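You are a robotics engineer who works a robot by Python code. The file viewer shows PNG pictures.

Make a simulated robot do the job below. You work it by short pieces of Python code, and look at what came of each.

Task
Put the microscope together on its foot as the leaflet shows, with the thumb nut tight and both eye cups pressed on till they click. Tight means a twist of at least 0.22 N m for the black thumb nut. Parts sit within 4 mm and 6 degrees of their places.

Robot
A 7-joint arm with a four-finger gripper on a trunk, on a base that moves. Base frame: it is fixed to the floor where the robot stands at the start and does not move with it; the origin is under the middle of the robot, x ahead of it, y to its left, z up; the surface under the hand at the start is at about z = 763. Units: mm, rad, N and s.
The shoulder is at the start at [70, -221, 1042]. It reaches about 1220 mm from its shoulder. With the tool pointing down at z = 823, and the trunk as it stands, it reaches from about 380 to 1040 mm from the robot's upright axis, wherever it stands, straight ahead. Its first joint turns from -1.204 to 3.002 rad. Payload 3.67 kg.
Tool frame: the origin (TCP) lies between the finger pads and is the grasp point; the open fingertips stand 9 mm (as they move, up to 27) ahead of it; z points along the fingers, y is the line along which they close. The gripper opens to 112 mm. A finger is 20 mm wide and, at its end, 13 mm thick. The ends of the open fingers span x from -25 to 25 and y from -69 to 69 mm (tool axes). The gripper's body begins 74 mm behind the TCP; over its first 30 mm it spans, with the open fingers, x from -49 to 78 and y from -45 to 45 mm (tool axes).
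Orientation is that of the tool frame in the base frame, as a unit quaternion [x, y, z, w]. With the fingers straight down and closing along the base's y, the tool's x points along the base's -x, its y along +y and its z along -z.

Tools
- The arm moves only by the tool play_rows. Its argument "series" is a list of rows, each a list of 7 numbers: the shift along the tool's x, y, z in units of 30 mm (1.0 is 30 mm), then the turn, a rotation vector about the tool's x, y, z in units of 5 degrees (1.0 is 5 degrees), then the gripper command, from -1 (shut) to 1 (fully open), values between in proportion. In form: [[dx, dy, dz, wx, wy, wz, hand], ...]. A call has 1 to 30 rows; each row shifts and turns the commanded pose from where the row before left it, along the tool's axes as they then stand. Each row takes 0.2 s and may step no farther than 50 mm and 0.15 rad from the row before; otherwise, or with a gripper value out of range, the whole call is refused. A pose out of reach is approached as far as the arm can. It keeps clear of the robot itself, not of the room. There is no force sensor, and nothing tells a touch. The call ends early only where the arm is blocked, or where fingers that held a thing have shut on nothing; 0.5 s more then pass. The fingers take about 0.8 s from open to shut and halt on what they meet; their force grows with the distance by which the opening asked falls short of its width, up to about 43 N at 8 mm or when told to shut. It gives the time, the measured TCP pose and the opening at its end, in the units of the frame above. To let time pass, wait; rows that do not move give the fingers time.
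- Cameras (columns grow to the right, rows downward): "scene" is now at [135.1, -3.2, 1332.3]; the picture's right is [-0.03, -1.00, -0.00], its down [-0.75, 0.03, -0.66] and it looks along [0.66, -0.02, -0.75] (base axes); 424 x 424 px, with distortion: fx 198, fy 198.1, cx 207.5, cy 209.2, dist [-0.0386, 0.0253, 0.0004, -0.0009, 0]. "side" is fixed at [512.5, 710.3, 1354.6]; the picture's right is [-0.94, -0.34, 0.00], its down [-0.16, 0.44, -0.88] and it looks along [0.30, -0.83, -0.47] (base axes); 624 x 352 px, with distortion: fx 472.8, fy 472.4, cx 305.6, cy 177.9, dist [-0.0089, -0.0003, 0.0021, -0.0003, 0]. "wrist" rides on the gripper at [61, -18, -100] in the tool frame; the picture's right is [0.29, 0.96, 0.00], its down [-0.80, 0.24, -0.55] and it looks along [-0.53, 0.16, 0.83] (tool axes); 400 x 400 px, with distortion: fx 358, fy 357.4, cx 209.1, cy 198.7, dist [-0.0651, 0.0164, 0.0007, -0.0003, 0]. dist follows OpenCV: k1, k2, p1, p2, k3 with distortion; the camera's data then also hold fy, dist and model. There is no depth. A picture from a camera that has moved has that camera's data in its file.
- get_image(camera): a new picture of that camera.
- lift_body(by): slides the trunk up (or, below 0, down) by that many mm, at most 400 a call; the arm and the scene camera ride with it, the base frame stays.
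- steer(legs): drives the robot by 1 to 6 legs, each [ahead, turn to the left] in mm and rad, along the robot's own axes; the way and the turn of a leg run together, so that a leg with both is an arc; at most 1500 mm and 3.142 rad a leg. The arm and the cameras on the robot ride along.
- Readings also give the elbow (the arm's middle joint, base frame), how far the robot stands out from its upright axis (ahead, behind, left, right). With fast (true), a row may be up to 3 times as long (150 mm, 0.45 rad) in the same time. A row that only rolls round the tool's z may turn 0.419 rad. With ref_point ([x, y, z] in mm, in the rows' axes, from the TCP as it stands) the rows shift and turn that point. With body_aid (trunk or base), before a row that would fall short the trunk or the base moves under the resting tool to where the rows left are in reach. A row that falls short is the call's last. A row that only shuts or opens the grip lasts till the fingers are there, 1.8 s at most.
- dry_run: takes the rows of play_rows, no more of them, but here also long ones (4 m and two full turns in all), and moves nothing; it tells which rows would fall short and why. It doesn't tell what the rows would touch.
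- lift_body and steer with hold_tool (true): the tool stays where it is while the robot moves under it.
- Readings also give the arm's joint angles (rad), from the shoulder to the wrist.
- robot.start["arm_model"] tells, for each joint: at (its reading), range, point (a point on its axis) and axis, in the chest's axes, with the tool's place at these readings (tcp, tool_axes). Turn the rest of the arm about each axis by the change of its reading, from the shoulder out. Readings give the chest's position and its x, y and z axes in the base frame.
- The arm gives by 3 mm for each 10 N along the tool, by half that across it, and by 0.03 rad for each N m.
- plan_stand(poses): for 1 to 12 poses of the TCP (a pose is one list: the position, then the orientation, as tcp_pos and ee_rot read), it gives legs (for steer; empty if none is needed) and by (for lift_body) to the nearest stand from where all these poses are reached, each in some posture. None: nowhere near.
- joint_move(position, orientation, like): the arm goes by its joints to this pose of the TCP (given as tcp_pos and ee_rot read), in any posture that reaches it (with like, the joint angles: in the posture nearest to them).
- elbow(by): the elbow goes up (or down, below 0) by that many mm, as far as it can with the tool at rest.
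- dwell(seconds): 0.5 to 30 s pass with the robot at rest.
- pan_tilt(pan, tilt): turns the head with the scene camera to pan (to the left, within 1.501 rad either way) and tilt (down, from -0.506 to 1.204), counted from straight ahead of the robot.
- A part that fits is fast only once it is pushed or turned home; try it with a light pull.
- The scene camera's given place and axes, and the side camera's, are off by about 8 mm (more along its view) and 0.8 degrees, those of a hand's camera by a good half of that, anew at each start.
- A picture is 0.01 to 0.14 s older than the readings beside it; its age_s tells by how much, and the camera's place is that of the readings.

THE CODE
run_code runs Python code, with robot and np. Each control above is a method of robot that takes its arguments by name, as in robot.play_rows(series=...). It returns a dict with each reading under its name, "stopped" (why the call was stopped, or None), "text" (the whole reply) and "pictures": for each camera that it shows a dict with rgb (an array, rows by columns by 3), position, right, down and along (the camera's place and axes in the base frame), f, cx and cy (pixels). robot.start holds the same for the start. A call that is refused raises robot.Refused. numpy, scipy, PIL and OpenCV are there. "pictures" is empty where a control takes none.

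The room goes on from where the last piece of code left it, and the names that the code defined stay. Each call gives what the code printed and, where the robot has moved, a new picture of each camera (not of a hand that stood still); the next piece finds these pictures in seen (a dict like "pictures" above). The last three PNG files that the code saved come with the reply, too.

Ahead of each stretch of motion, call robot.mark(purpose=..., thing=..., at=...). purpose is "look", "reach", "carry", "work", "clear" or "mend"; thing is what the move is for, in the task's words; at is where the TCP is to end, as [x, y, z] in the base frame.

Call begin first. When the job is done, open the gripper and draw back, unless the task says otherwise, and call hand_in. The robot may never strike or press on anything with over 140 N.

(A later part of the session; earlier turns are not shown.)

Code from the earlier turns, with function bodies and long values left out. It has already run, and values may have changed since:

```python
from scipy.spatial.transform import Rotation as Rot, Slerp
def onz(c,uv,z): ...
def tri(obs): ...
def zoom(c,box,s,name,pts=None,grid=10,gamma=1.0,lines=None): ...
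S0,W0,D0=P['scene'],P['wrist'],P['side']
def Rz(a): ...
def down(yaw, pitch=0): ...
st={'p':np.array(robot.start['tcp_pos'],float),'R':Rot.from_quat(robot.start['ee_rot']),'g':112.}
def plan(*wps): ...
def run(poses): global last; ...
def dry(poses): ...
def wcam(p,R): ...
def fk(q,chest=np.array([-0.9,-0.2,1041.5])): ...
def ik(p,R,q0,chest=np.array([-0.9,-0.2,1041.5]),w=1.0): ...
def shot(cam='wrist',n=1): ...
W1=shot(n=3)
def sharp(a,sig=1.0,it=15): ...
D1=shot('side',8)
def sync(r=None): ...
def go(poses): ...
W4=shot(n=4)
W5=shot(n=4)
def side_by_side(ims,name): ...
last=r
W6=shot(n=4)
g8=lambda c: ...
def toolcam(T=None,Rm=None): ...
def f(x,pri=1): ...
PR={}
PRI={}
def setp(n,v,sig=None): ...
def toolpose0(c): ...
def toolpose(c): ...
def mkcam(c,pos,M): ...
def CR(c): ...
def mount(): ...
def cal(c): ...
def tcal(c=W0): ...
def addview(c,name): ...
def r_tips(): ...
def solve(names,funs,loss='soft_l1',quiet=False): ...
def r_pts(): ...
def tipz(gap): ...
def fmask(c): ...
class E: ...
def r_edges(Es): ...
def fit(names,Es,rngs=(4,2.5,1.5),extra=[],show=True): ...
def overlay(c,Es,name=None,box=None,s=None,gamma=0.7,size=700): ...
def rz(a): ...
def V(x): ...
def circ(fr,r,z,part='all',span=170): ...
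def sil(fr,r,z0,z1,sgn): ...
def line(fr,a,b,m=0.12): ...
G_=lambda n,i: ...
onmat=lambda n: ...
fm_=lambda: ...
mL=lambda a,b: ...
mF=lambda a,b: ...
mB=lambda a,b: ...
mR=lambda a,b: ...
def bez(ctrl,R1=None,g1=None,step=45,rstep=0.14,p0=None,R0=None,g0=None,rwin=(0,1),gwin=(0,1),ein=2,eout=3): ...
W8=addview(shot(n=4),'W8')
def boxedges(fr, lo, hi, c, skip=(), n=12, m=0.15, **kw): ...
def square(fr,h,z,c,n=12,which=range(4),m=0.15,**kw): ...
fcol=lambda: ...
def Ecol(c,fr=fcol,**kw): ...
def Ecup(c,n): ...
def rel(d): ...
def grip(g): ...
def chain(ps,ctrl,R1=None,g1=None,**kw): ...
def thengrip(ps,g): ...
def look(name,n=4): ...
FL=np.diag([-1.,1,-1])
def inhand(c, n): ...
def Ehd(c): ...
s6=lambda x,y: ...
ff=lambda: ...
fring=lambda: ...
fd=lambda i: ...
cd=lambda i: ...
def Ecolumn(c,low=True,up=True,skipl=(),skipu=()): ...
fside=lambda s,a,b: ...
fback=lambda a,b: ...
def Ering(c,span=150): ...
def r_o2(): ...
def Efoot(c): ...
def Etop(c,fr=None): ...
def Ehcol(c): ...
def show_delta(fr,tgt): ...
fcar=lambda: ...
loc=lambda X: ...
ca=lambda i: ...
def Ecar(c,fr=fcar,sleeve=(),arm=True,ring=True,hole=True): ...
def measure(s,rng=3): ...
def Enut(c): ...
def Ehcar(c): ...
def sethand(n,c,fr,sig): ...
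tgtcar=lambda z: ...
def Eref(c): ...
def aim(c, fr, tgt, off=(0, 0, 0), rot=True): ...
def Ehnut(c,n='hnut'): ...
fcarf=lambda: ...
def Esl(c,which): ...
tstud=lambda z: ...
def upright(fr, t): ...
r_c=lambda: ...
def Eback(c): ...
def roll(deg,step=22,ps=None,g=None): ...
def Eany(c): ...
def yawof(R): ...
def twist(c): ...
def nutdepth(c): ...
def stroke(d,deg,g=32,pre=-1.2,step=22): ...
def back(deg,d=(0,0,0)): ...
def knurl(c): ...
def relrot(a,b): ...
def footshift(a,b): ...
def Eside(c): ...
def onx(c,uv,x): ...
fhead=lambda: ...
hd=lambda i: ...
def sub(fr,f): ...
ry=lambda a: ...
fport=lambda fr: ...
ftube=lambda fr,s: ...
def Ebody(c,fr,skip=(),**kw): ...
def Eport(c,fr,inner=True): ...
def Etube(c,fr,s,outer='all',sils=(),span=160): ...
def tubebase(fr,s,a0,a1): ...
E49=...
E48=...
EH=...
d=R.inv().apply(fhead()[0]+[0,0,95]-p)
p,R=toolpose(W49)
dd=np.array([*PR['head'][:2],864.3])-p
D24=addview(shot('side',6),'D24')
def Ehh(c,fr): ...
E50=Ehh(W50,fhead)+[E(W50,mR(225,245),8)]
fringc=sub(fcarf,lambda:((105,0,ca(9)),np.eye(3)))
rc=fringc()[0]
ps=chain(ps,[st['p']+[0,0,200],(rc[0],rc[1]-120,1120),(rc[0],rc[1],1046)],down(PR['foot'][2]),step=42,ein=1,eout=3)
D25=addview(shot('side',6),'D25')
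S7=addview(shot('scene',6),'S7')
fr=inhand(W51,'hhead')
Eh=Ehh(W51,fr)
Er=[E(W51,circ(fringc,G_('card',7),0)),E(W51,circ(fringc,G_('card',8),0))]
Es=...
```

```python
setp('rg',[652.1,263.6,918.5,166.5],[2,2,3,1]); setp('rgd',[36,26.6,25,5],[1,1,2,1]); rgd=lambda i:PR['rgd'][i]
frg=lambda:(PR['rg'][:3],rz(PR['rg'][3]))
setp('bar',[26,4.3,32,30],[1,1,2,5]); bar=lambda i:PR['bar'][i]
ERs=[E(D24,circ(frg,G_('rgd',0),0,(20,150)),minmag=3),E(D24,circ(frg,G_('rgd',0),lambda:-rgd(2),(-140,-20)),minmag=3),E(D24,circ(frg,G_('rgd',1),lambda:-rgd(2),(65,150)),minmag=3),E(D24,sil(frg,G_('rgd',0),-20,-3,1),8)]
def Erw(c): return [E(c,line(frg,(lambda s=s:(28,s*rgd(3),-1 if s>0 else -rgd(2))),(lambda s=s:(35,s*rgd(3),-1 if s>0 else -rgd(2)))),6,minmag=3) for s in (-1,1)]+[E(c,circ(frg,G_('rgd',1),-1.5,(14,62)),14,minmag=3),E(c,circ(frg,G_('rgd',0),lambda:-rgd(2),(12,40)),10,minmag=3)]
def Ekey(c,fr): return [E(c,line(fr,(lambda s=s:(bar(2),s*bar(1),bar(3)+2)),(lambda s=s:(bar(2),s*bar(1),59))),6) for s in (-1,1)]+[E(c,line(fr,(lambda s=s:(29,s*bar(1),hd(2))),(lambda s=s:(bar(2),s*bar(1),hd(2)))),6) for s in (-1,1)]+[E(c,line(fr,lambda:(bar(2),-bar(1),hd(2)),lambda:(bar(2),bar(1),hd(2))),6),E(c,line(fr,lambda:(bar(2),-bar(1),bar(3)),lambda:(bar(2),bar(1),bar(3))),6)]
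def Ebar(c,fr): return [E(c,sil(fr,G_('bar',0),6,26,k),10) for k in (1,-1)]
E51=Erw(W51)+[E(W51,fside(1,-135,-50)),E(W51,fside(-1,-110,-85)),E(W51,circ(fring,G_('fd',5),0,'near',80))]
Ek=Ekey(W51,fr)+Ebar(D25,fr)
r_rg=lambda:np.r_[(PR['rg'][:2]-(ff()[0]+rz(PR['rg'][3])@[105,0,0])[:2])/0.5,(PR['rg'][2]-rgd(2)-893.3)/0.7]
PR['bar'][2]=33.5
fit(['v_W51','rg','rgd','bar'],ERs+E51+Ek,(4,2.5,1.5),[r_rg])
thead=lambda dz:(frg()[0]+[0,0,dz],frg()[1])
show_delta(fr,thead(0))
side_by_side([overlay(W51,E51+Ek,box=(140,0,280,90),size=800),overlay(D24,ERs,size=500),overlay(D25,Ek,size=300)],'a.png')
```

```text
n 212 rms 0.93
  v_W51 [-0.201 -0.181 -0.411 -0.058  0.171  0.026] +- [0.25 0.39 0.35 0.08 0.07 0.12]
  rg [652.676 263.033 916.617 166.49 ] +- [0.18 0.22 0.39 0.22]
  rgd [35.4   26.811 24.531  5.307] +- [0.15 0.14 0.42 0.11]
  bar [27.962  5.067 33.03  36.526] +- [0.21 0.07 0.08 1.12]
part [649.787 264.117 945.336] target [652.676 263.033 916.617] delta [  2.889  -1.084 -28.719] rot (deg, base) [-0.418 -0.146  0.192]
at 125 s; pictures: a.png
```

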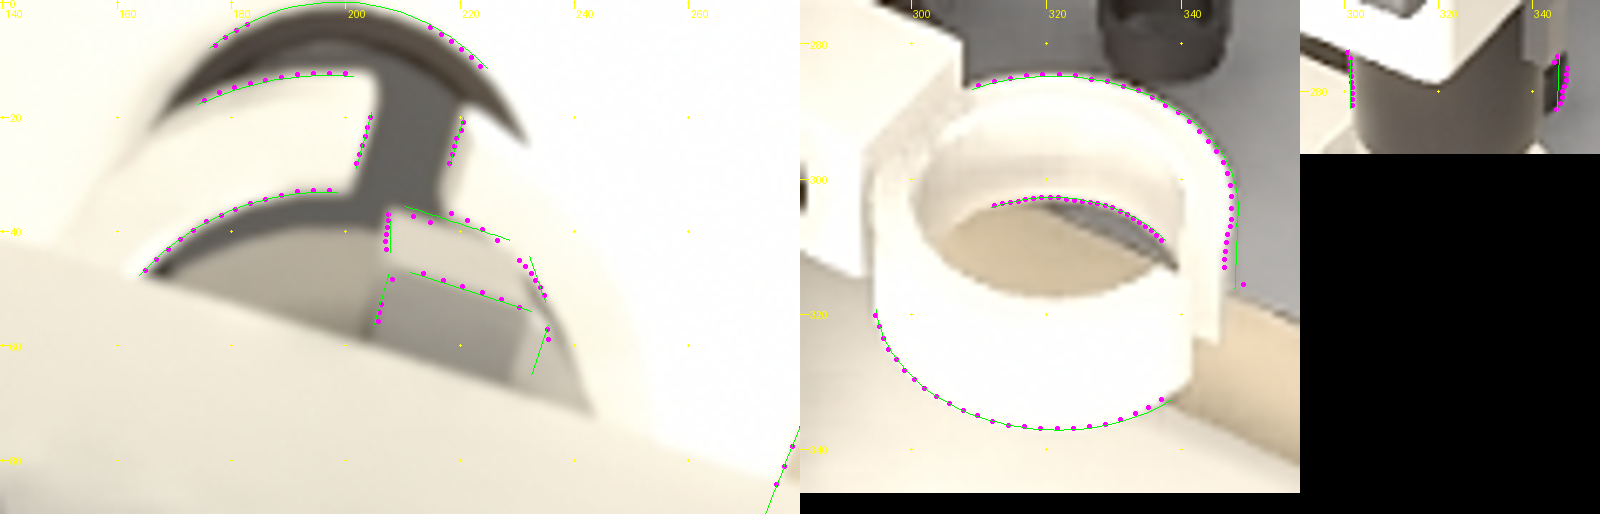

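```python
PR['bar'][:2]=[26,4.5]
cc=cal(W51); o,M=fr()
for uv in [(207.3,46),(232,53.5),(207.5,35.5),(229,43)]:
    z_=o[2]+(hd(2) if uv[1]>45 else bar(3)); print(M.T@(onz(cc,uv,z_)-o))
p1,R1=aim(W51,fr,thead(3.0),off=(-0.6,0.3,0))
go(bez([[p1[0],p1[1],st['p'][2]-10],p1],R1,step=12,ein=1,eout=2)); look('W52'); D26=addview(shot('side',6),'D26')
fr=inhand(W52,'hhead')
def Ew(c): return Erw(c)+[E(c,fside(1,-135,-60)),E(c,circ(fring,G_('fd',5),0,'near',60))]
E52=Ew(W52); fit(['v_W52'],E52,(4,2,1.5)); show_delta(fr,thead(0))
side_by_side([overlay(W52,E52+Ekey(W52,fr),box=(140,0,280,90),size=900),overlay(D26,Ebar(D26,fr)+[E(D26,circ(frg,G_('rgd',1),0,'near')),E(D26,circ(fr,26,2,'near'))],box=(285,270,360,345),size=600)],'a.png')
```

```text
[32.981  5.292 61.132]
[33.105 -3.623 61.074]
[32.7    5.032 36.423]
[32.503 -4.17  36.364]
t 126.7 tcp [653.8, 264.0, 1021.3] err [-0.371  0.399  1.017] rot err [0.217 0.402 0.398] gap 100.0 stopped None
joints [2.372, -0.099, 0.991, 1.487, -0.628, -1.187, 1.36] chest [0.5, 0.5, 1040.7]
W52 est-cmd [-0.549  0.229 -0.802] elbow [444.0, -140.2, 1395.6]
n 53 rms 0.36
  v_W52 [ 0.76  -0.8   -0.226 -0.137  0.059  0.037] +- [0.2  0.19 0.54 0.07 0.09 0.11]
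part [654.191 262.583 917.792] target [652.676 263.033 916.617] delta [-1.515  0.45  -1.175] rot (deg, base) [ 0.186 -0.144 -0.385]
at 127 s; pictures: scene, wrist, side, a.png
```

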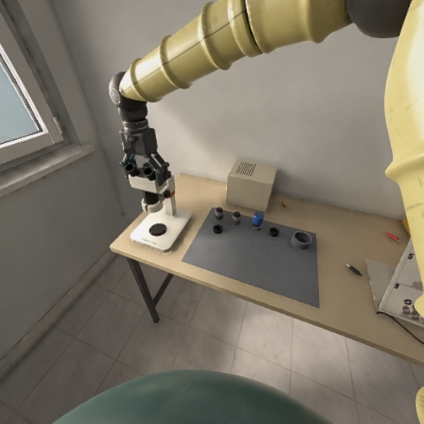

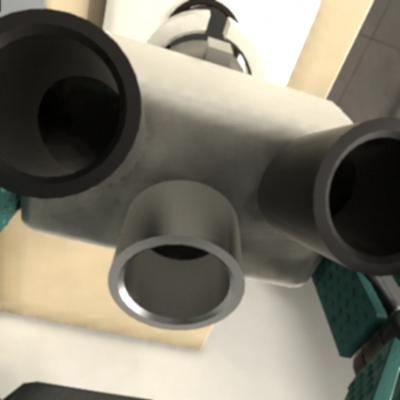

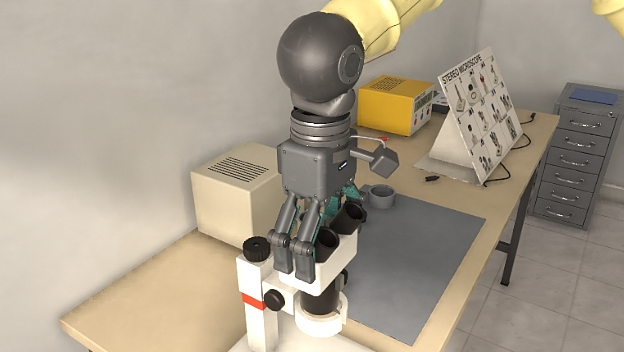

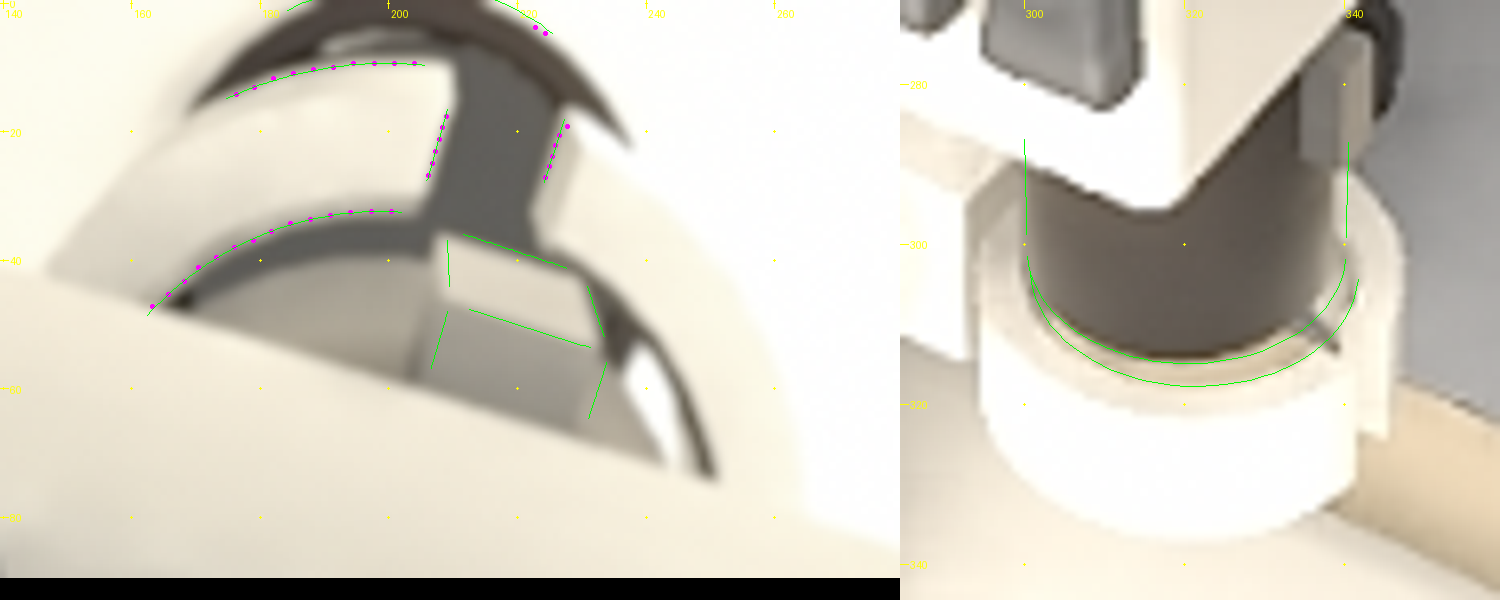

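```python
R1=Rz(-0.8)*st['R']; d=np.array([-1.4,0.6,0])
go(bez([st['p']+d+[0,0,0],st['p']+d+[0,0,-2],st['p']+d+[0,0,-12]],R1,step=4,ein=0,eout=0,rwin=(0,0.4)))
if last['tcp_pos'][2]-st['p'][2]<3.5:
    go(bez([st['p']+[0,0,-19]],step=8,ein=0,eout=1))
look('W53'); D27=addview(shot('side',6),'D27')
fr=inhand(W53,'hhead')
E53=Ew(W53)[:-1]; fit(['v_W53'],E53,(4,2,1.5)); show_delta(fr,thead(0))
side_by_side([overlay(W53,E53+Ekey(W53,fr),box=(140,0,280,90),size=900),overlay(D27,Ebar(D27,fr),box=(285,270,360,345),size=600)],'a.png')
```

```text
t 127.7 tcp [652.7, 264.7, 1009.4] err [-0.071  0.499  1.117] rot err [0.292 0.042 0.276] gap 100.0 stopped None
joints [2.363, -0.099, 0.991, 1.503, -0.644, -1.166, 1.389] chest [0.6, 0.5, 1040.7]
t 128.9 tcp [651.7, 262.7, 991.2] err [-1.071 -1.501  1.917] rot err [ 0.278 -0.072  0.276] gap 100.0 stopped None
joints [2.353, -0.108, 0.976, 1.518, -0.651, -1.136, 1.395] chest [0.4, 0.6, 1040.7]
W53 est-cmd [-0.954 -0.889  0.804] elbow [448.1, -135.2, 1389.5]
n 44 rms 0.55
  v_W53 [-0.373 -0.063 -0.733 -0.117 -0.027 -0.024] +- [0.19 0.16 0.52 0.07 0.11 0.11]
part [652.054 262.88  887.892] target [652.676 263.033 916.617] delta [ 0.622  0.153 28.725] rot (deg, base) [0.141 0.312 0.558]
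at 129 s; pictures: scene, wrist, side, a.png
```

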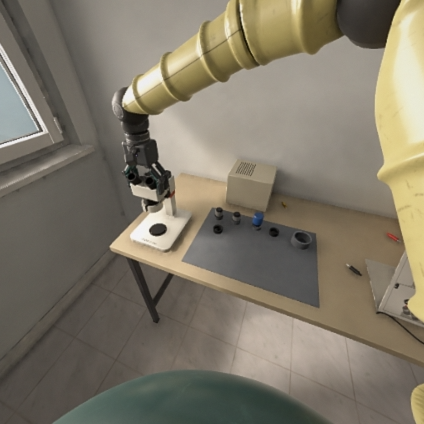

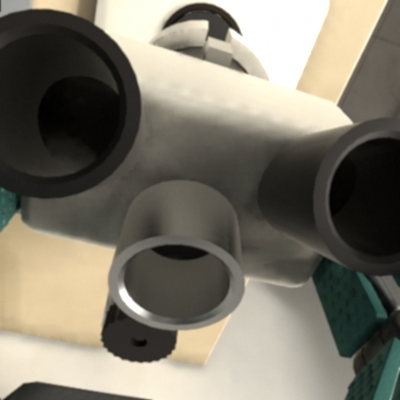

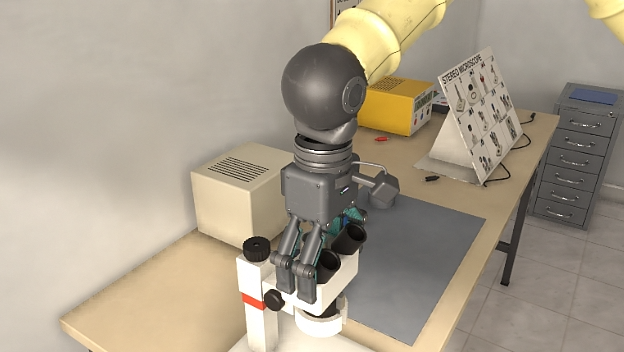

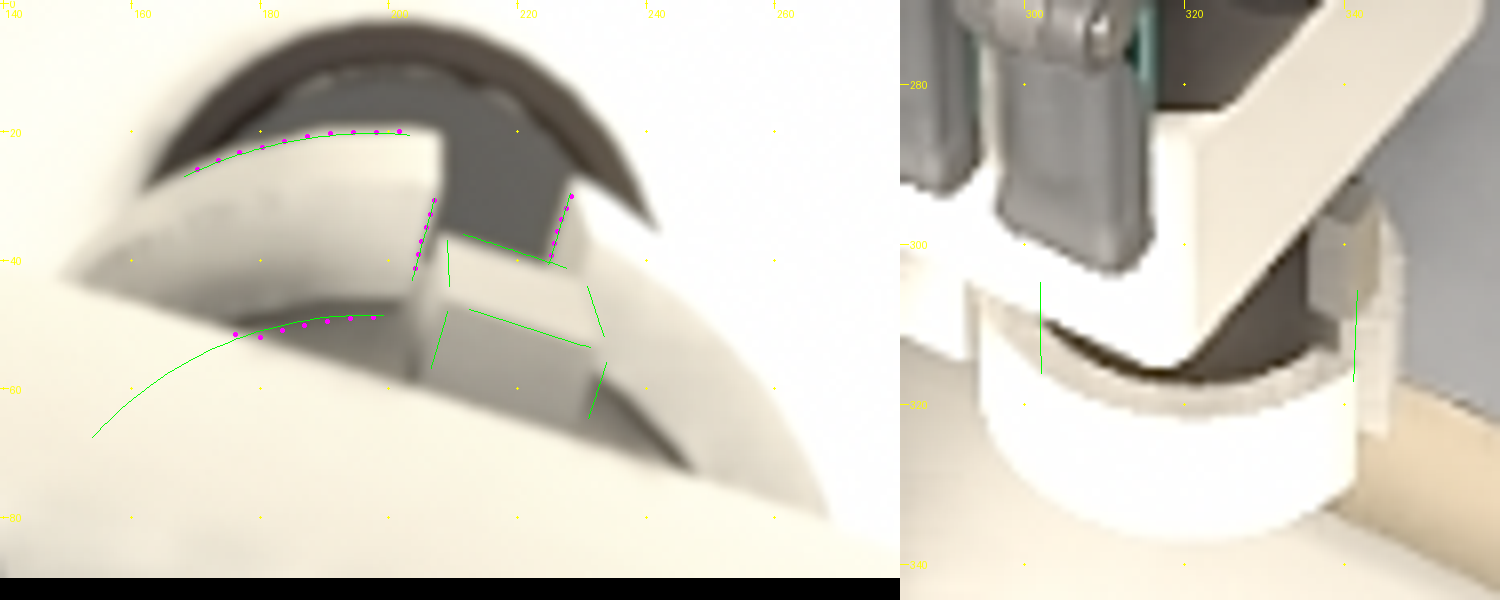

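```python
cc=cal(W53); o,M=fr(); ky=[]
for uv in [(207.3,46),(232,53.5),(207.5,35.5),(229,43)]:
    z_=o[2]+(hd(2) if uv[1]>45 else bar(3)); ky.append((frg()[1].T@(onz(cc,uv,z_)-frg()[0]))[1])
print(ky,np.mean(ky)); assert abs(np.mean(ky))<0.8
go(bez([st['p']+[0.3,0.3,-3],st['p']+[0.3,0.3,-14]],step=5,ein=0,eout=0))
if last['tcp_pos'][2]-st['p'][2]<4:
    go(bez([st['p']+[0,0,-20]],step=7,ein=0,eout=1))
look('W54'); D28=addview(shot('side',6),'D28')
fr=inhand(W54,'hhead'); show_delta(fr,thead(-hd(2)))
side_by_side([overlay(W54,Ehh(W54,fr),box=(0,0,400,400),size=750),overlay(D28,Ebody(D28,fr),box=(270,240,380,352),size=750)],'a.png')
```

```text
[np.float64(5.2100100715399975), np.float64(-3.6775064033232505), np.float64(4.979594449852503), np.float64(-4.19576019594351)] 0.579084480531435
t 129.9 tcp [653.0, 264.1, 976.8] err [-0.071 -0.401  1.517] rot err [0.406 0.028 0.276] gap 100.0 stopped None
joints [2.342, -0.113, 0.963, 1.529, -0.654, -1.11, 1.396] chest [0.4, 0.5, 1040.8]
t 130.9 tcp [651.1, 263.5, 962.9] err [-1.971 -1.001  7.617] rot err [ 0.378 -0.2    0.277] gap 100.0 stopped None
joints [2.328, -0.117, 0.96, 1.536, -0.672, -1.094, 1.41] chest [-0.9, -0.6, 1040.9]
W54 est-cmd [-1.268 -0.584  7.077] elbow [456.5, -131.0, 1378.8]
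part [652.747 263.977 860.901] target [652.676 263.033 855.383] delta [-0.071 -0.944 -5.518] rot (deg, base) [-0.102  0.499  0.541]
at 131 s; pictures: scene, wrist, side, a.png
```

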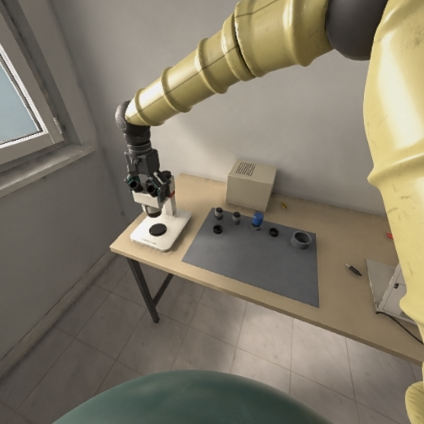

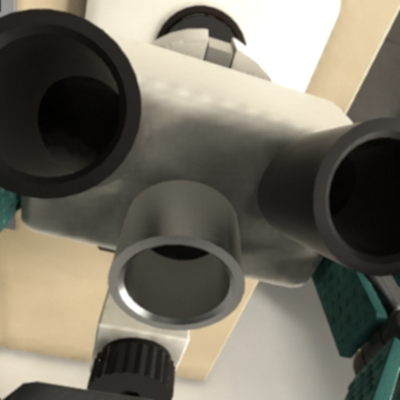

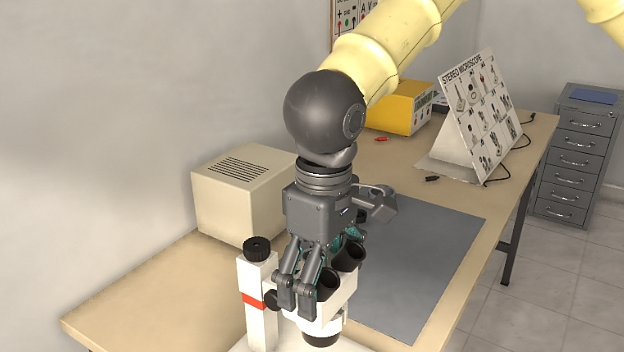

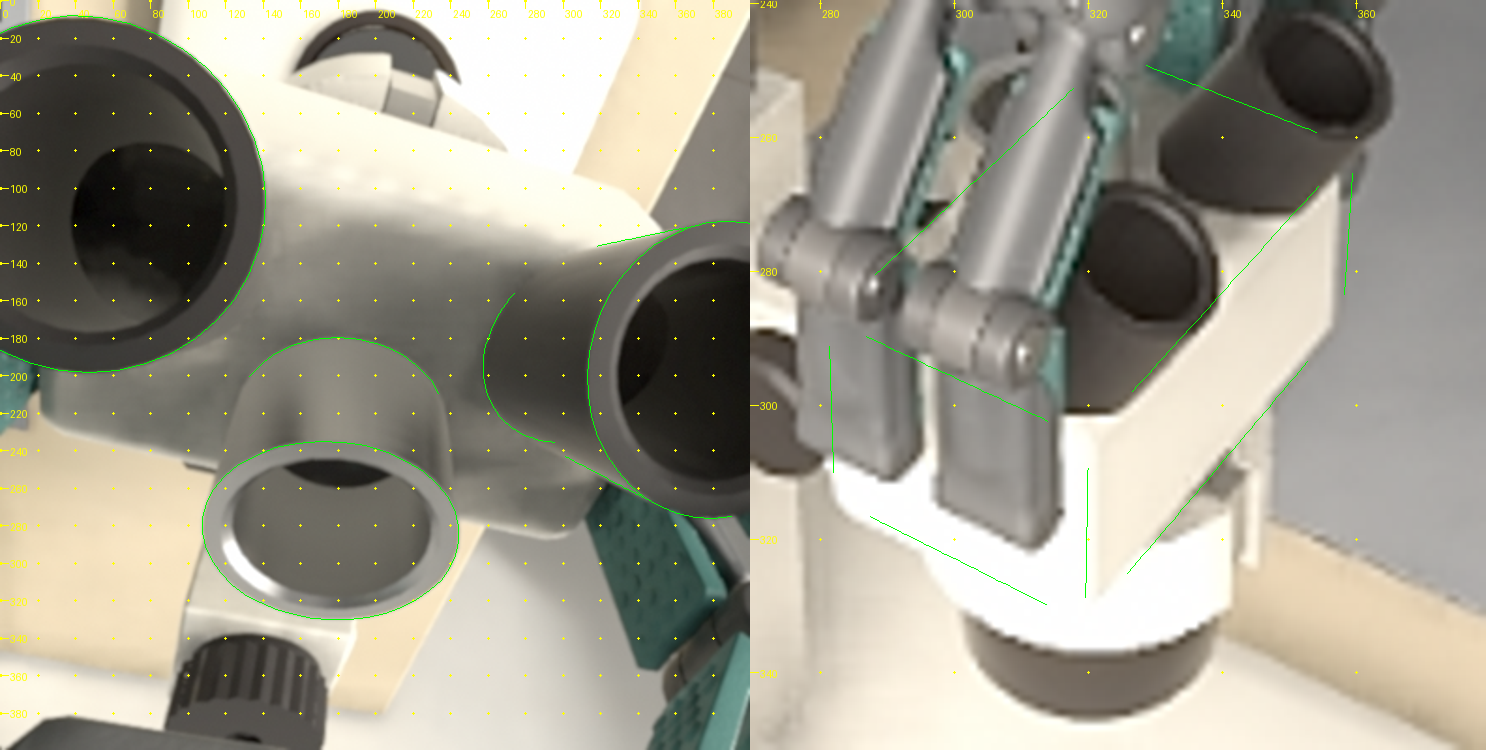

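```python
S8=addview(shot('scene',12),'S8')
side_by_side([zoom(W54,(150,10,280,90),7,None,gamma=1.5),zoom(D28,(325,298,355,335),18,None,gamma=1.5)],'a.png')
side_by_side([zoom(S7,(120,145,180,220),12,None),zoom(S8,(125,165,185,240),12,None)],'b.png')
zoom(D25,(325,245,360,285),20,'c.png')
o,M=inhand(W51,'hhead')()
print('key top corner',M.T@(tri([(cal(W51),(232,53.5)),(cal(D25),(343.3,261.5))])[0]-o),'key bottom',M.T@(tri([(cal(W51),(229,43)),(cal(D25),(342.7,275))])[0]-o))
```

```text
key top corner [31.257 -4.622 55.864] key bottom [31.282 -4.665 35.706]
at 131 s; pictures: a.png, b.png, c.png
```

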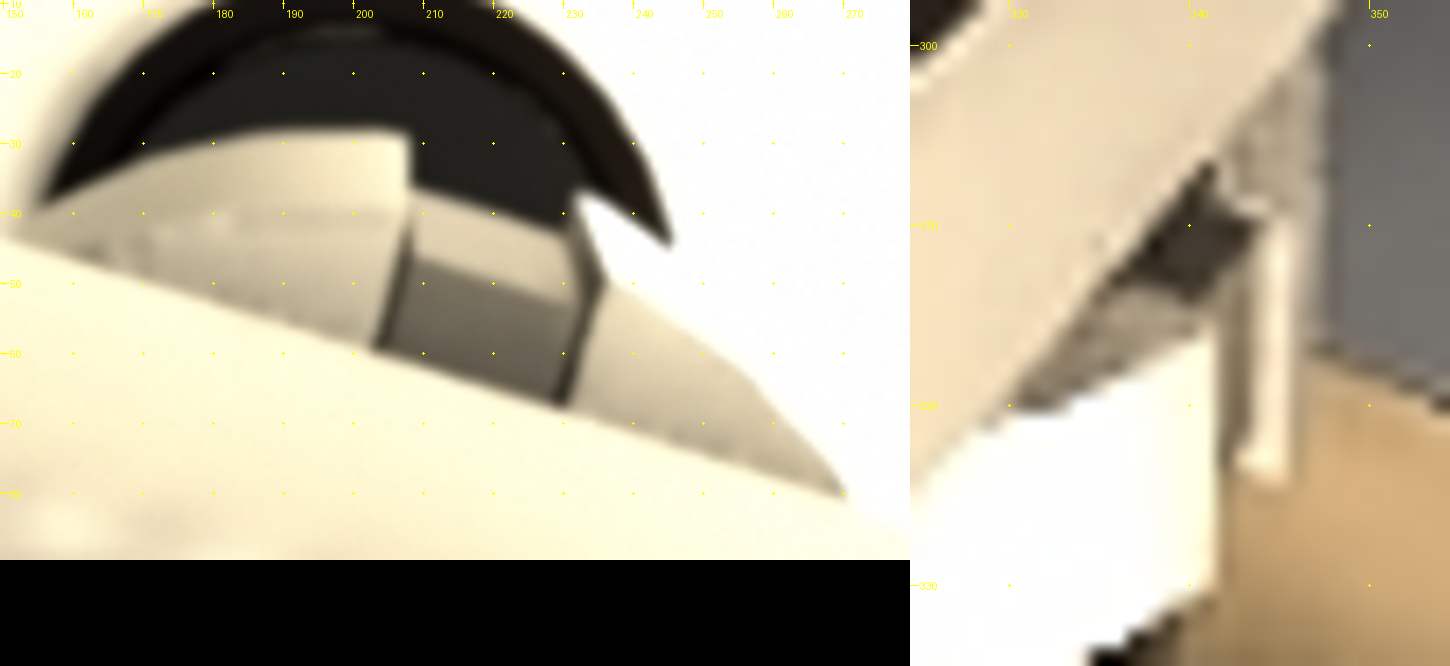

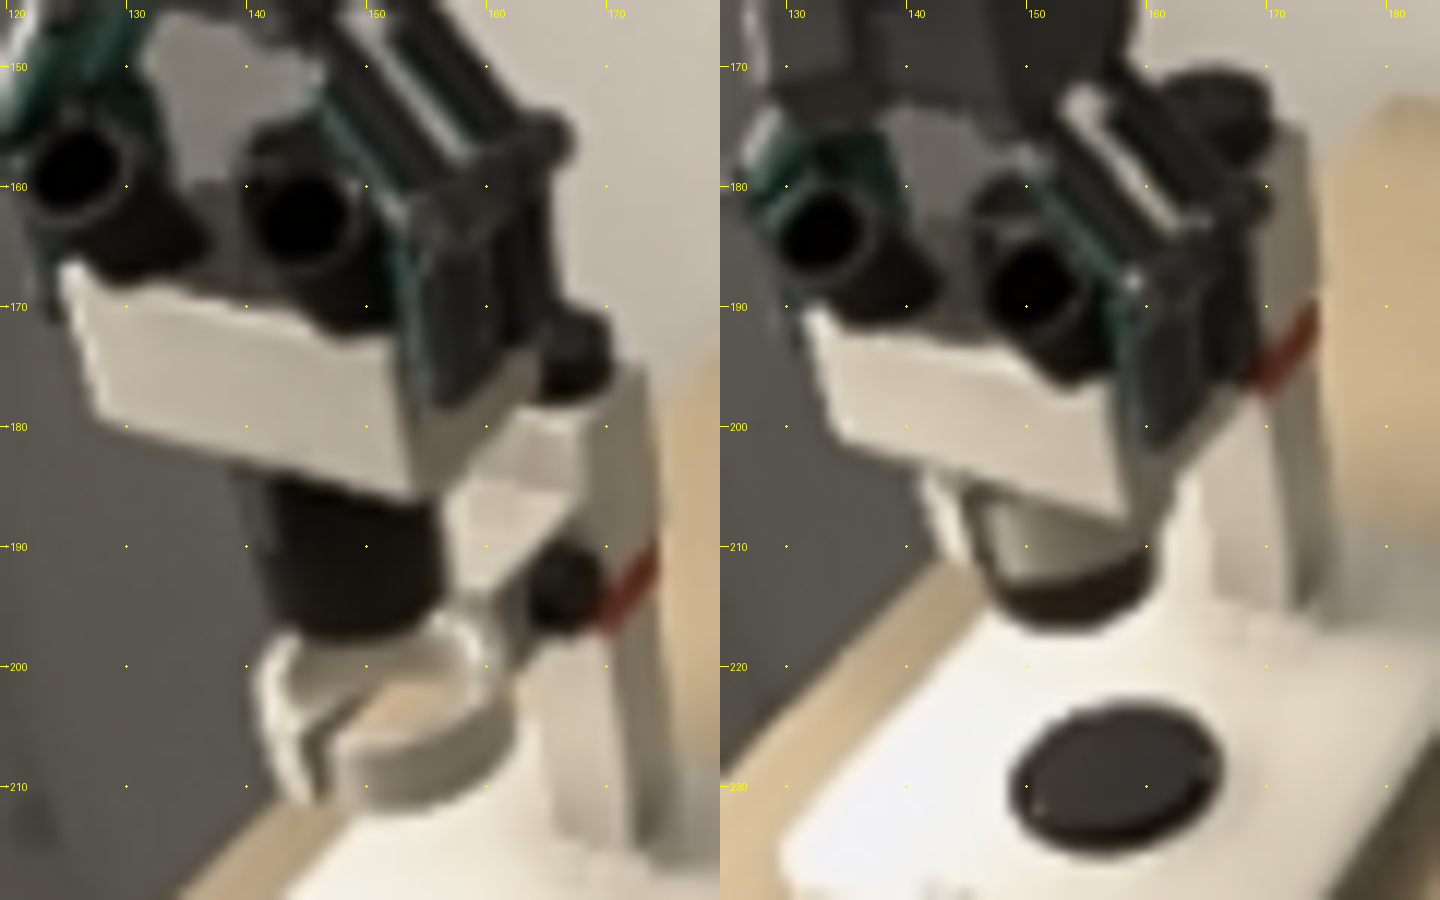

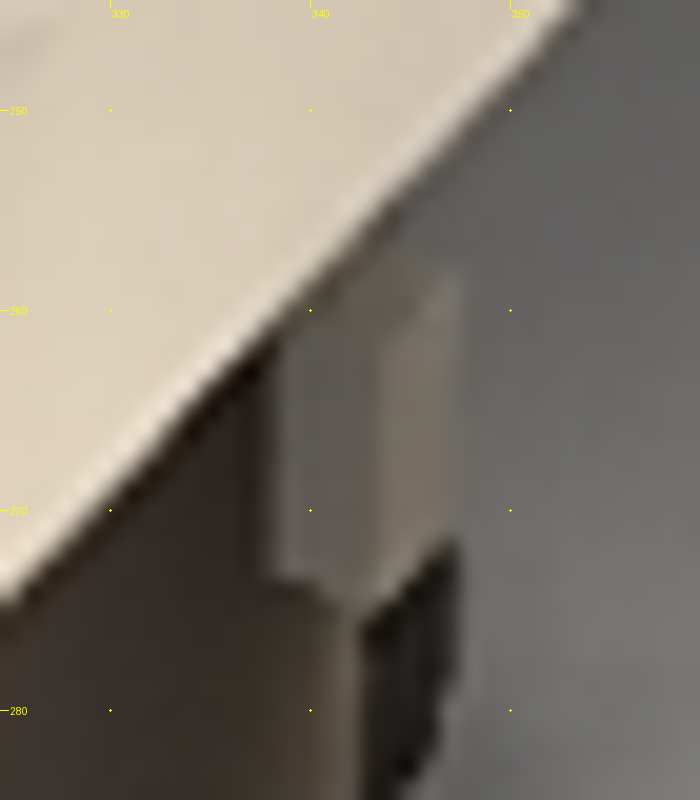

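```python
robot.mark(purpose="clear", thing="microscope head", at=[650,258,1030])
ps=[(st['p']+[0,0,4],st['R'],100.)]; ps=thengrip(ps,112)
ps=chain(ps,[st['p']+[0,0,60],st['p']+[-8,-3,80]],step=30,ein=2,eout=1)
go(ps); look('W55')
setp('hf',[*PR['rg'][:2],860.9,166.3,0,0],[.5,.5,1,1,.4,.4])
fhf=lambda:(PR['hf'][:3],Rot.from_rotvec(np.radians([*PR['hf'][4:6],0])).as_matrix()@rz(PR['hf'][3]))
E55=Eport(W55,fhf,False)+Etube(W55,fhf,1,(-100,120))+Etube(W55,fhf,-1,(-110,60),(-1,1))+[E(W55,tubebase(fhf,-1,70,200),14),E(W55,fback(-60,-35)),E(W55,fback(35,60)),E(W55,circ(ff,18,971.5,'far',160))]
fit(['hf','v_W55'],E55,(5,3,1.5))
robot.mark(purpose="reach", thing="blue camera", at=[*PR['p_blue'][:2],835])
print(PR['p_blue'])
go(bez([(640,230,1110),(730,-116,1040),(*PR['p_blue'][:2],868)],down(-13.5),54,gwin=(0.25,0.9))); look('W56'); D29=addview(shot('side',8),'D29')
side_by_side([overlay(W55,E55,box=(0,0,400,400),size=750),zoom(W56,(0,0,400,400),1.875,None,grid=20)],'a.png')
ED29=Eport(D29,fhf,False)+Etube(D29,fhf,1,'far',(-1,1))+Etube(D29,fhf,-1,'far',(-1,1))
overlay(D29,ED29,'b.png',box=(230,225,380,352),size=1200)
```

```text
t 132.8 tcp [645.6, 261.6, 1036.1] err [0.529 0.099 0.817] rot err [ 0.364 -0.313  0.277] gap 111.8 stopped None
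joints [2.396, -0.086, 1.007, 1.508, -0.627, -1.192, 1.386] chest [-0.5, -0.4, 1041.2]
W55 est-cmd [-0.274  0.093  0.906] elbow [435.5, -148.1, 1406.6]
n 159 rms 0.62
  hf [652.132 263.282 860.34  166.029  -0.075  -0.212] +- [0.36 0.35 0.27 0.12 0.16 0.16]
  v_W55 [-0.273 -0.987 -0.885 -0.05   0.123 -0.047] +- [0.42 0.28 0.25 0.1  0.07 0.1 ]
[ 735.78  -115.975  827.119]
t 136.0 tcp [738.3, -117.8, 865.7] err [ 2.52  -1.825 -2.3  ] rot err [ 0.241  0.087 -0.054] gap 53.9 stopped None
joints [2.278, 0.431, 0.674, 1.805, -0.96, -0.988, 1.121] chest [-0.6, -0.6, 1041.3]
W56 est-cmd [ 1.724 -0.784 -2.666] elbow [455.6, -415.0, 1331.2]
at 136 s; pictures: scene, wrist, side, a.png, b.png
```

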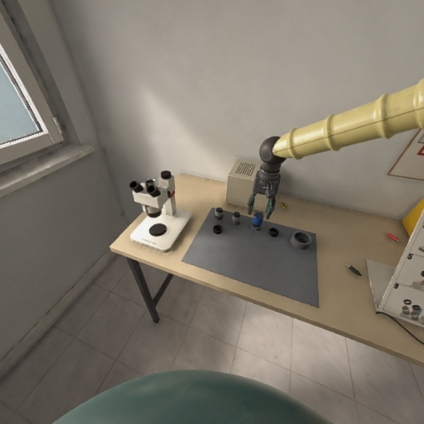

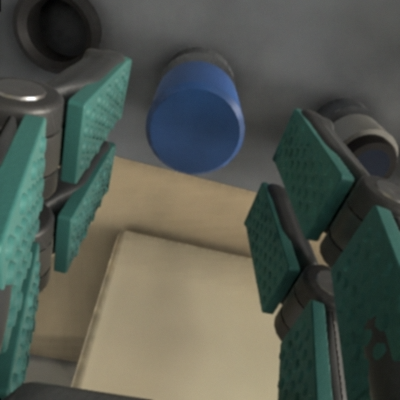

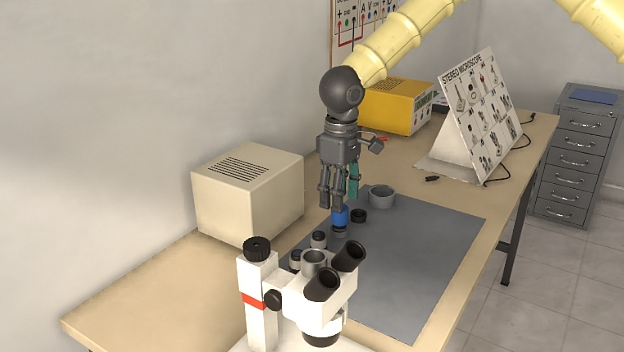

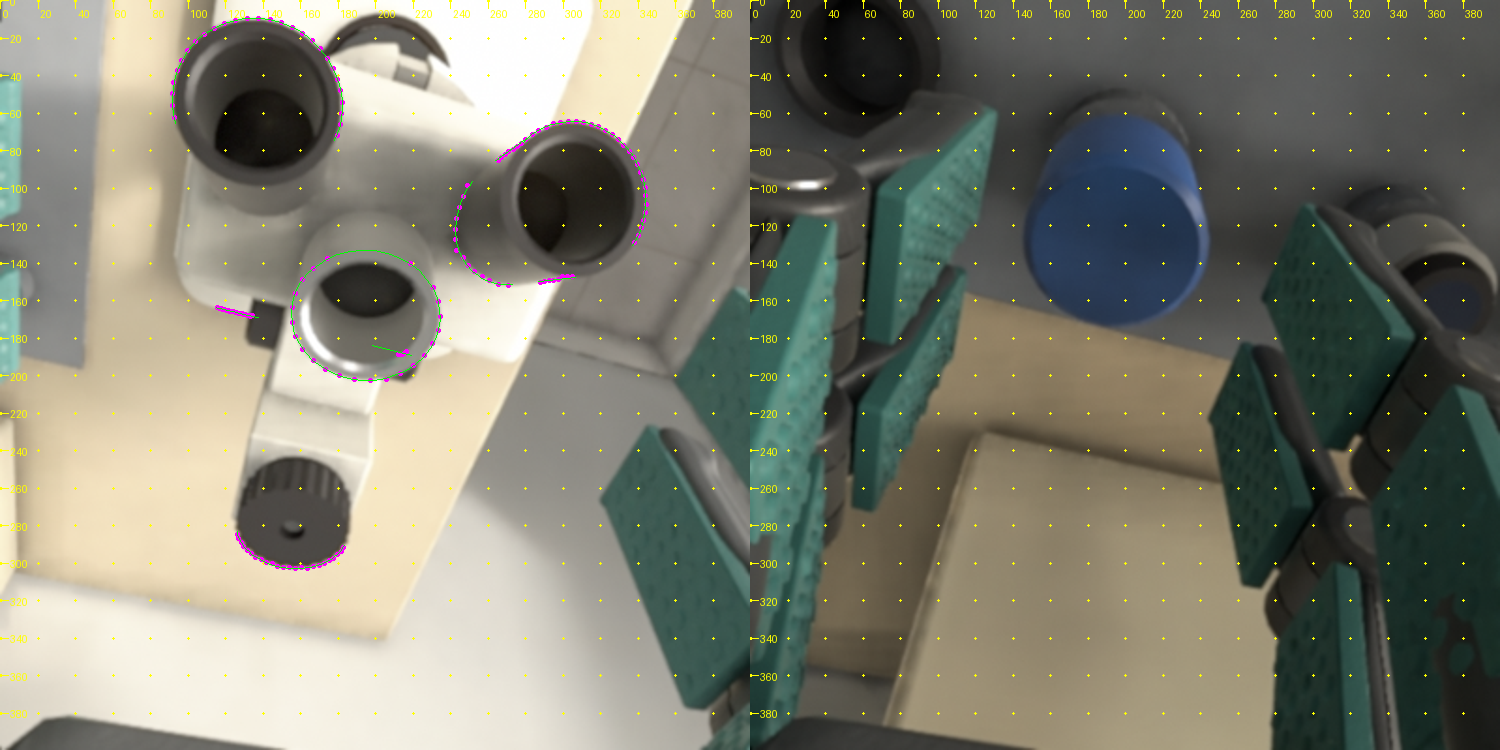

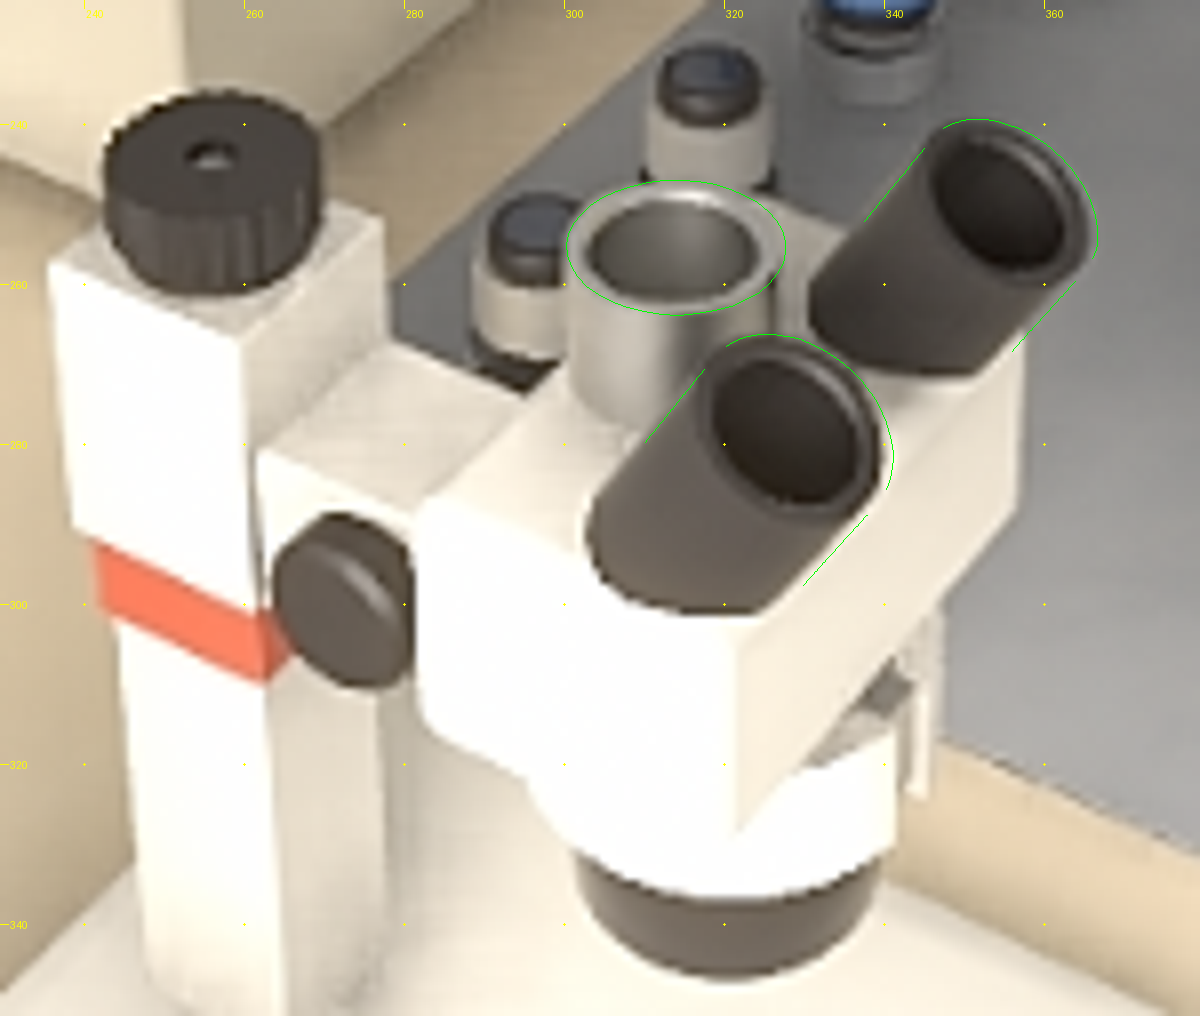

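```python
setp('blue',PR['p_blue'][:2]); setp('bld',[18,28,62.5,16,64.7],[1,3,3,1,3]); bl=lambda i:PR['bld'][i]
def Eblue(c,fr,top=True):
    out=[E(c,sil(fr,G_('bld',0),lambda:bl(1)+3,lambda:bl(2)-3,k),8,minmag=3) for k in (1,-1)]+[E(c,circ(fr,G_('bld',0),G_('bld',1),'near',130),14,minmag=3)]
    if top: out+=[E(c,circ(fr,G_('bld',0),G_('bld',2),'far',170),16,minmag=3),E(c,circ(fr,G_('bld',3),G_('bld',4),'near',150),12,sig=1)]
    return out
EB=sum([Eblue(c,onmat('blue')) for c in (W1,W4,W15,W48,W56,D1,W0)],[])+Eblue(W8,onmat('blue'),False)[2:]
setp('ep1',PR['p_ep1'][:2]);setp('ep2',PR['p_ep2'][:2]); setp('epd',[15.5,17,38,12.5,44,9.5,46],[1,3,3,1,3,1,3]); ep=lambda i:PR['epd'][i]
def Eep(c,fr,low=True):
    out=[E(c,sil(fr,G_('epd',0),lambda:ep(1)+3,lambda:ep(2)-2,k),6,minmag=3) for k in (1,-1)]
    if low: out+=[E(c,circ(fr,G_('epd',0),G_('epd',1),'near',120),12,minmag=3)]
    return out+[E(c,circ(fr,G_('epd',3),G_('epd',2),'near',150),14,minmag=3),E(c,circ(fr,G_('epd',3),G_('epd',4),'far',150),14,minmag=3),E(c,circ(fr,G_('epd',5),G_('epd',6)),16,sig=1)]
EP=sum([Eep(c,onmat('ep2')) for c in (W0,W4,W48,D1,W36,W38)]+[Eep(c,onmat('ep1')) for c in (W0,W5,W6,D1,W36,W38)],[])+Eep(W8,onmat('ep2'))[:4]
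E56=Ecup(W56,'cupB')[:1]+[E(W56,mB(150,250))]
fit(['blue','bld','ep1','ep2','epd','v_W56','v_W36','v_W38'],EB+EP+E56+Ecup(W36,'cupA')+Ecup(W38,'cupA'),(4,2.5,1.5))
p,R=toolpose(W56); d=R.inv().apply(onmat('blue')()[0]+[0,0,55]-p); print('blue in tool',d)
side_by_side([overlay(c,EB,size=400) for c in (W4,W15,W56,D1)],'a.png')
side_by_side([overlay(c,EP,size=400) for c in (W4,W5,W8,W36,D1)],'b.png')
```

```text
n 1253 rms 0.84
  blue [ 735.88  -116.181] +- [0.08 0.05]
  bld [18.855 30.167 64.846 16.862 65.995] +- [0.05 0.1  0.12 0.13 0.22]
  ep1 [773.885  39.147] +- [0.11 0.07]
  ep2 [755.662 -33.542] +- [0.09 0.07]
  epd [15.768 20.389 38.694 13.001 47.18  11.88  48.531] +- [0.06 0.11 0.16 0.11 0.16 0.13 0.17]
  v_W56 [ 0.622  0.996  0.552 -0.148  0.033  0.082] +- [0.15 0.12 0.23 0.09 0.07 0.08]
  v_W36 [ 0.661 -0.675  0.047  0.062 -0.098 -0.017] +- [0.43 0.43 0.48 0.08 0.09 0.08]
  v_W38 [ 1.48  -0.595 -0.052  0.077 -0.236  0.053] +- [0.43 0.42 0.48 0.08 0.09 0.08]
blue in tool [ 1.936 -0.968 48.441]
at 136 s; pictures: a.png, b.png
```

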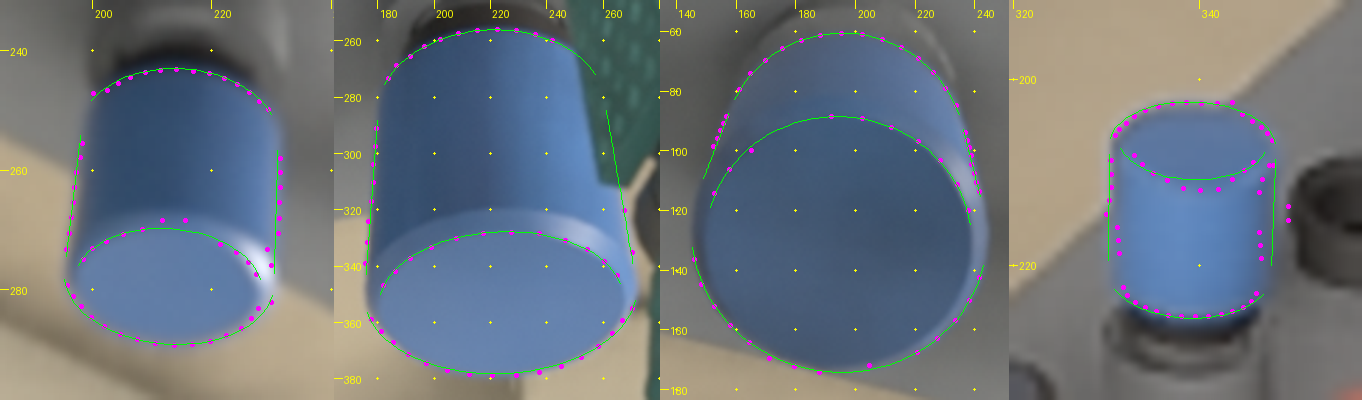

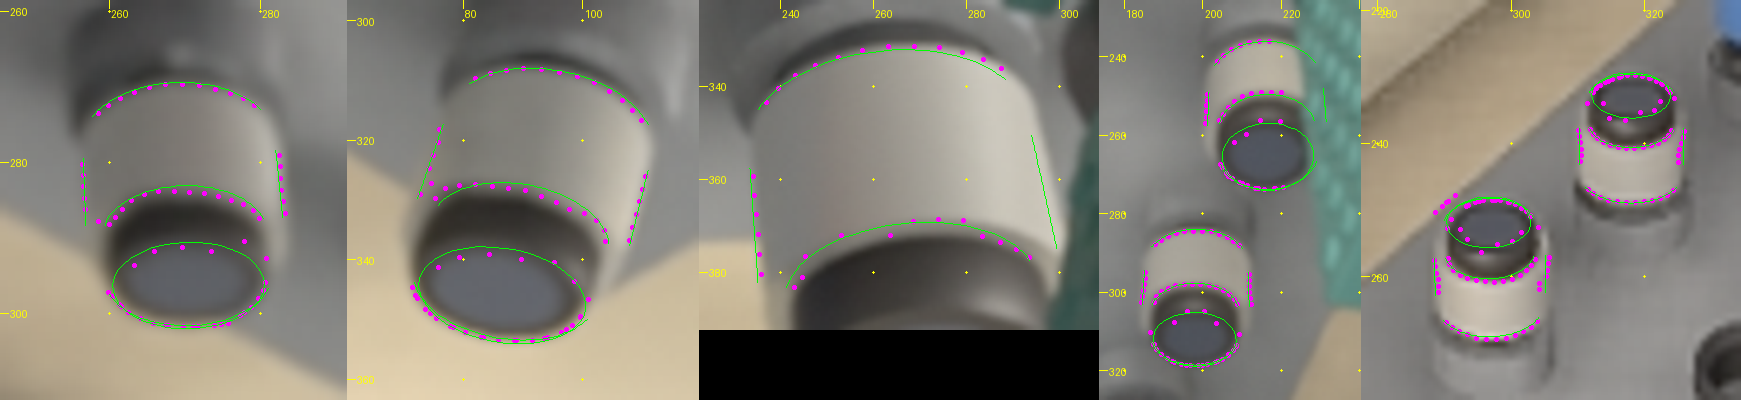

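```python
ps=bez([rel([1.6,-1.0,14]),rel([1.6,-1.0,30.7])],None,48,step=13,ein=0,eout=2)
go(thengrip(ps,31)); look('W57')
setp('hblue',[0,0,72.7,0,0,0],[3,.3,3,.01,.3,.3]); Eh=Eblue(W57,inhand(W57,'hblue')); fit(['hblue'],Eh,(5,3,1.5))
show_delta(inhand(W57,'hblue'),onmat('blue'))
assert 35<last['finger_gap']<39
pc=fport(fhf)()[0]; print(pc)
robot.mark(purpose="carry", thing="blue camera into the head's top port", at=[pc[0],pc[1],pc[2]+52])
ps=bez([st['p']+[0,0,28]],step=14,ein=2,eout=0)
ps=chain(ps,[st['p']+[-10,0,260],(pc[0],pc[1]-110,1150),(pc[0]+1,pc[1],pc[2]+72.7+28)],step=45,ein=1,eout=3)
go(ps); look('W58'); D30=addview(shot('side',6),'D30')
fr=inhand(W58,'hblue'); Eh=Eblue(W58,fr)
E58=Eport(W58,fhf,False)+Etube(W58,fhf,1)+Etube(W58,fhf,-1)
side_by_side([overlay(W58,Eh+E58,box=(60,0,340,280),size=750),overlay(D30,Eblue(D30,fr)+[E(D30,circ(fr,12.5,0,'near',180)),E(D30,circ(fr,15,22,'near',180))],box=(275,185,365,275),size=750)],'a.png')
```

```text
t 137.7 tcp [733.4, -117.0, 835.7] err [-0.591 -0.426 -1.6  ] rot err [ 0.255  0.201 -0.054] gap 36.9 stopped None
joints [2.248, 0.424, 0.656, 1.817, -0.986, -0.944, 1.14] chest [-0.6, -0.7, 1040.8]
W57 est-cmd [-0.636 -0.241 -1.928] elbow [463.9, -416.2, 1324.1]
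n 37 rms 0.41
  hblue [-1.413  0.039 73.818 -0.    -0.149 -0.136] +- [0.17 0.17 0.22 0.01 0.18 0.19]
part [ 734.421 -116.762  761.549] target [ 735.88  -116.181  762.451] delta [1.458 0.581 0.902] rot (deg, base) [-0.37  -0.122 13.506]
[663.455 260.515 989.458]
t 141.8 tcp [663.7, 257.4, 1090.1] err [-0.755 -3.115 -0.058] rot err [ 0.255  0.201 -0.054] gap 36.9 stopped None
joints [2.416, -0.082, 1.018, 1.407, -0.583, -1.293, 1.318] chest [0.3, -0.2, 1041.9]
W58 est-cmd [-0.463 -2.496 -0.343] elbow [424.5, -147.6, 1410.6]
at 142 s; pictures: scene, wrist, side, a.png
```

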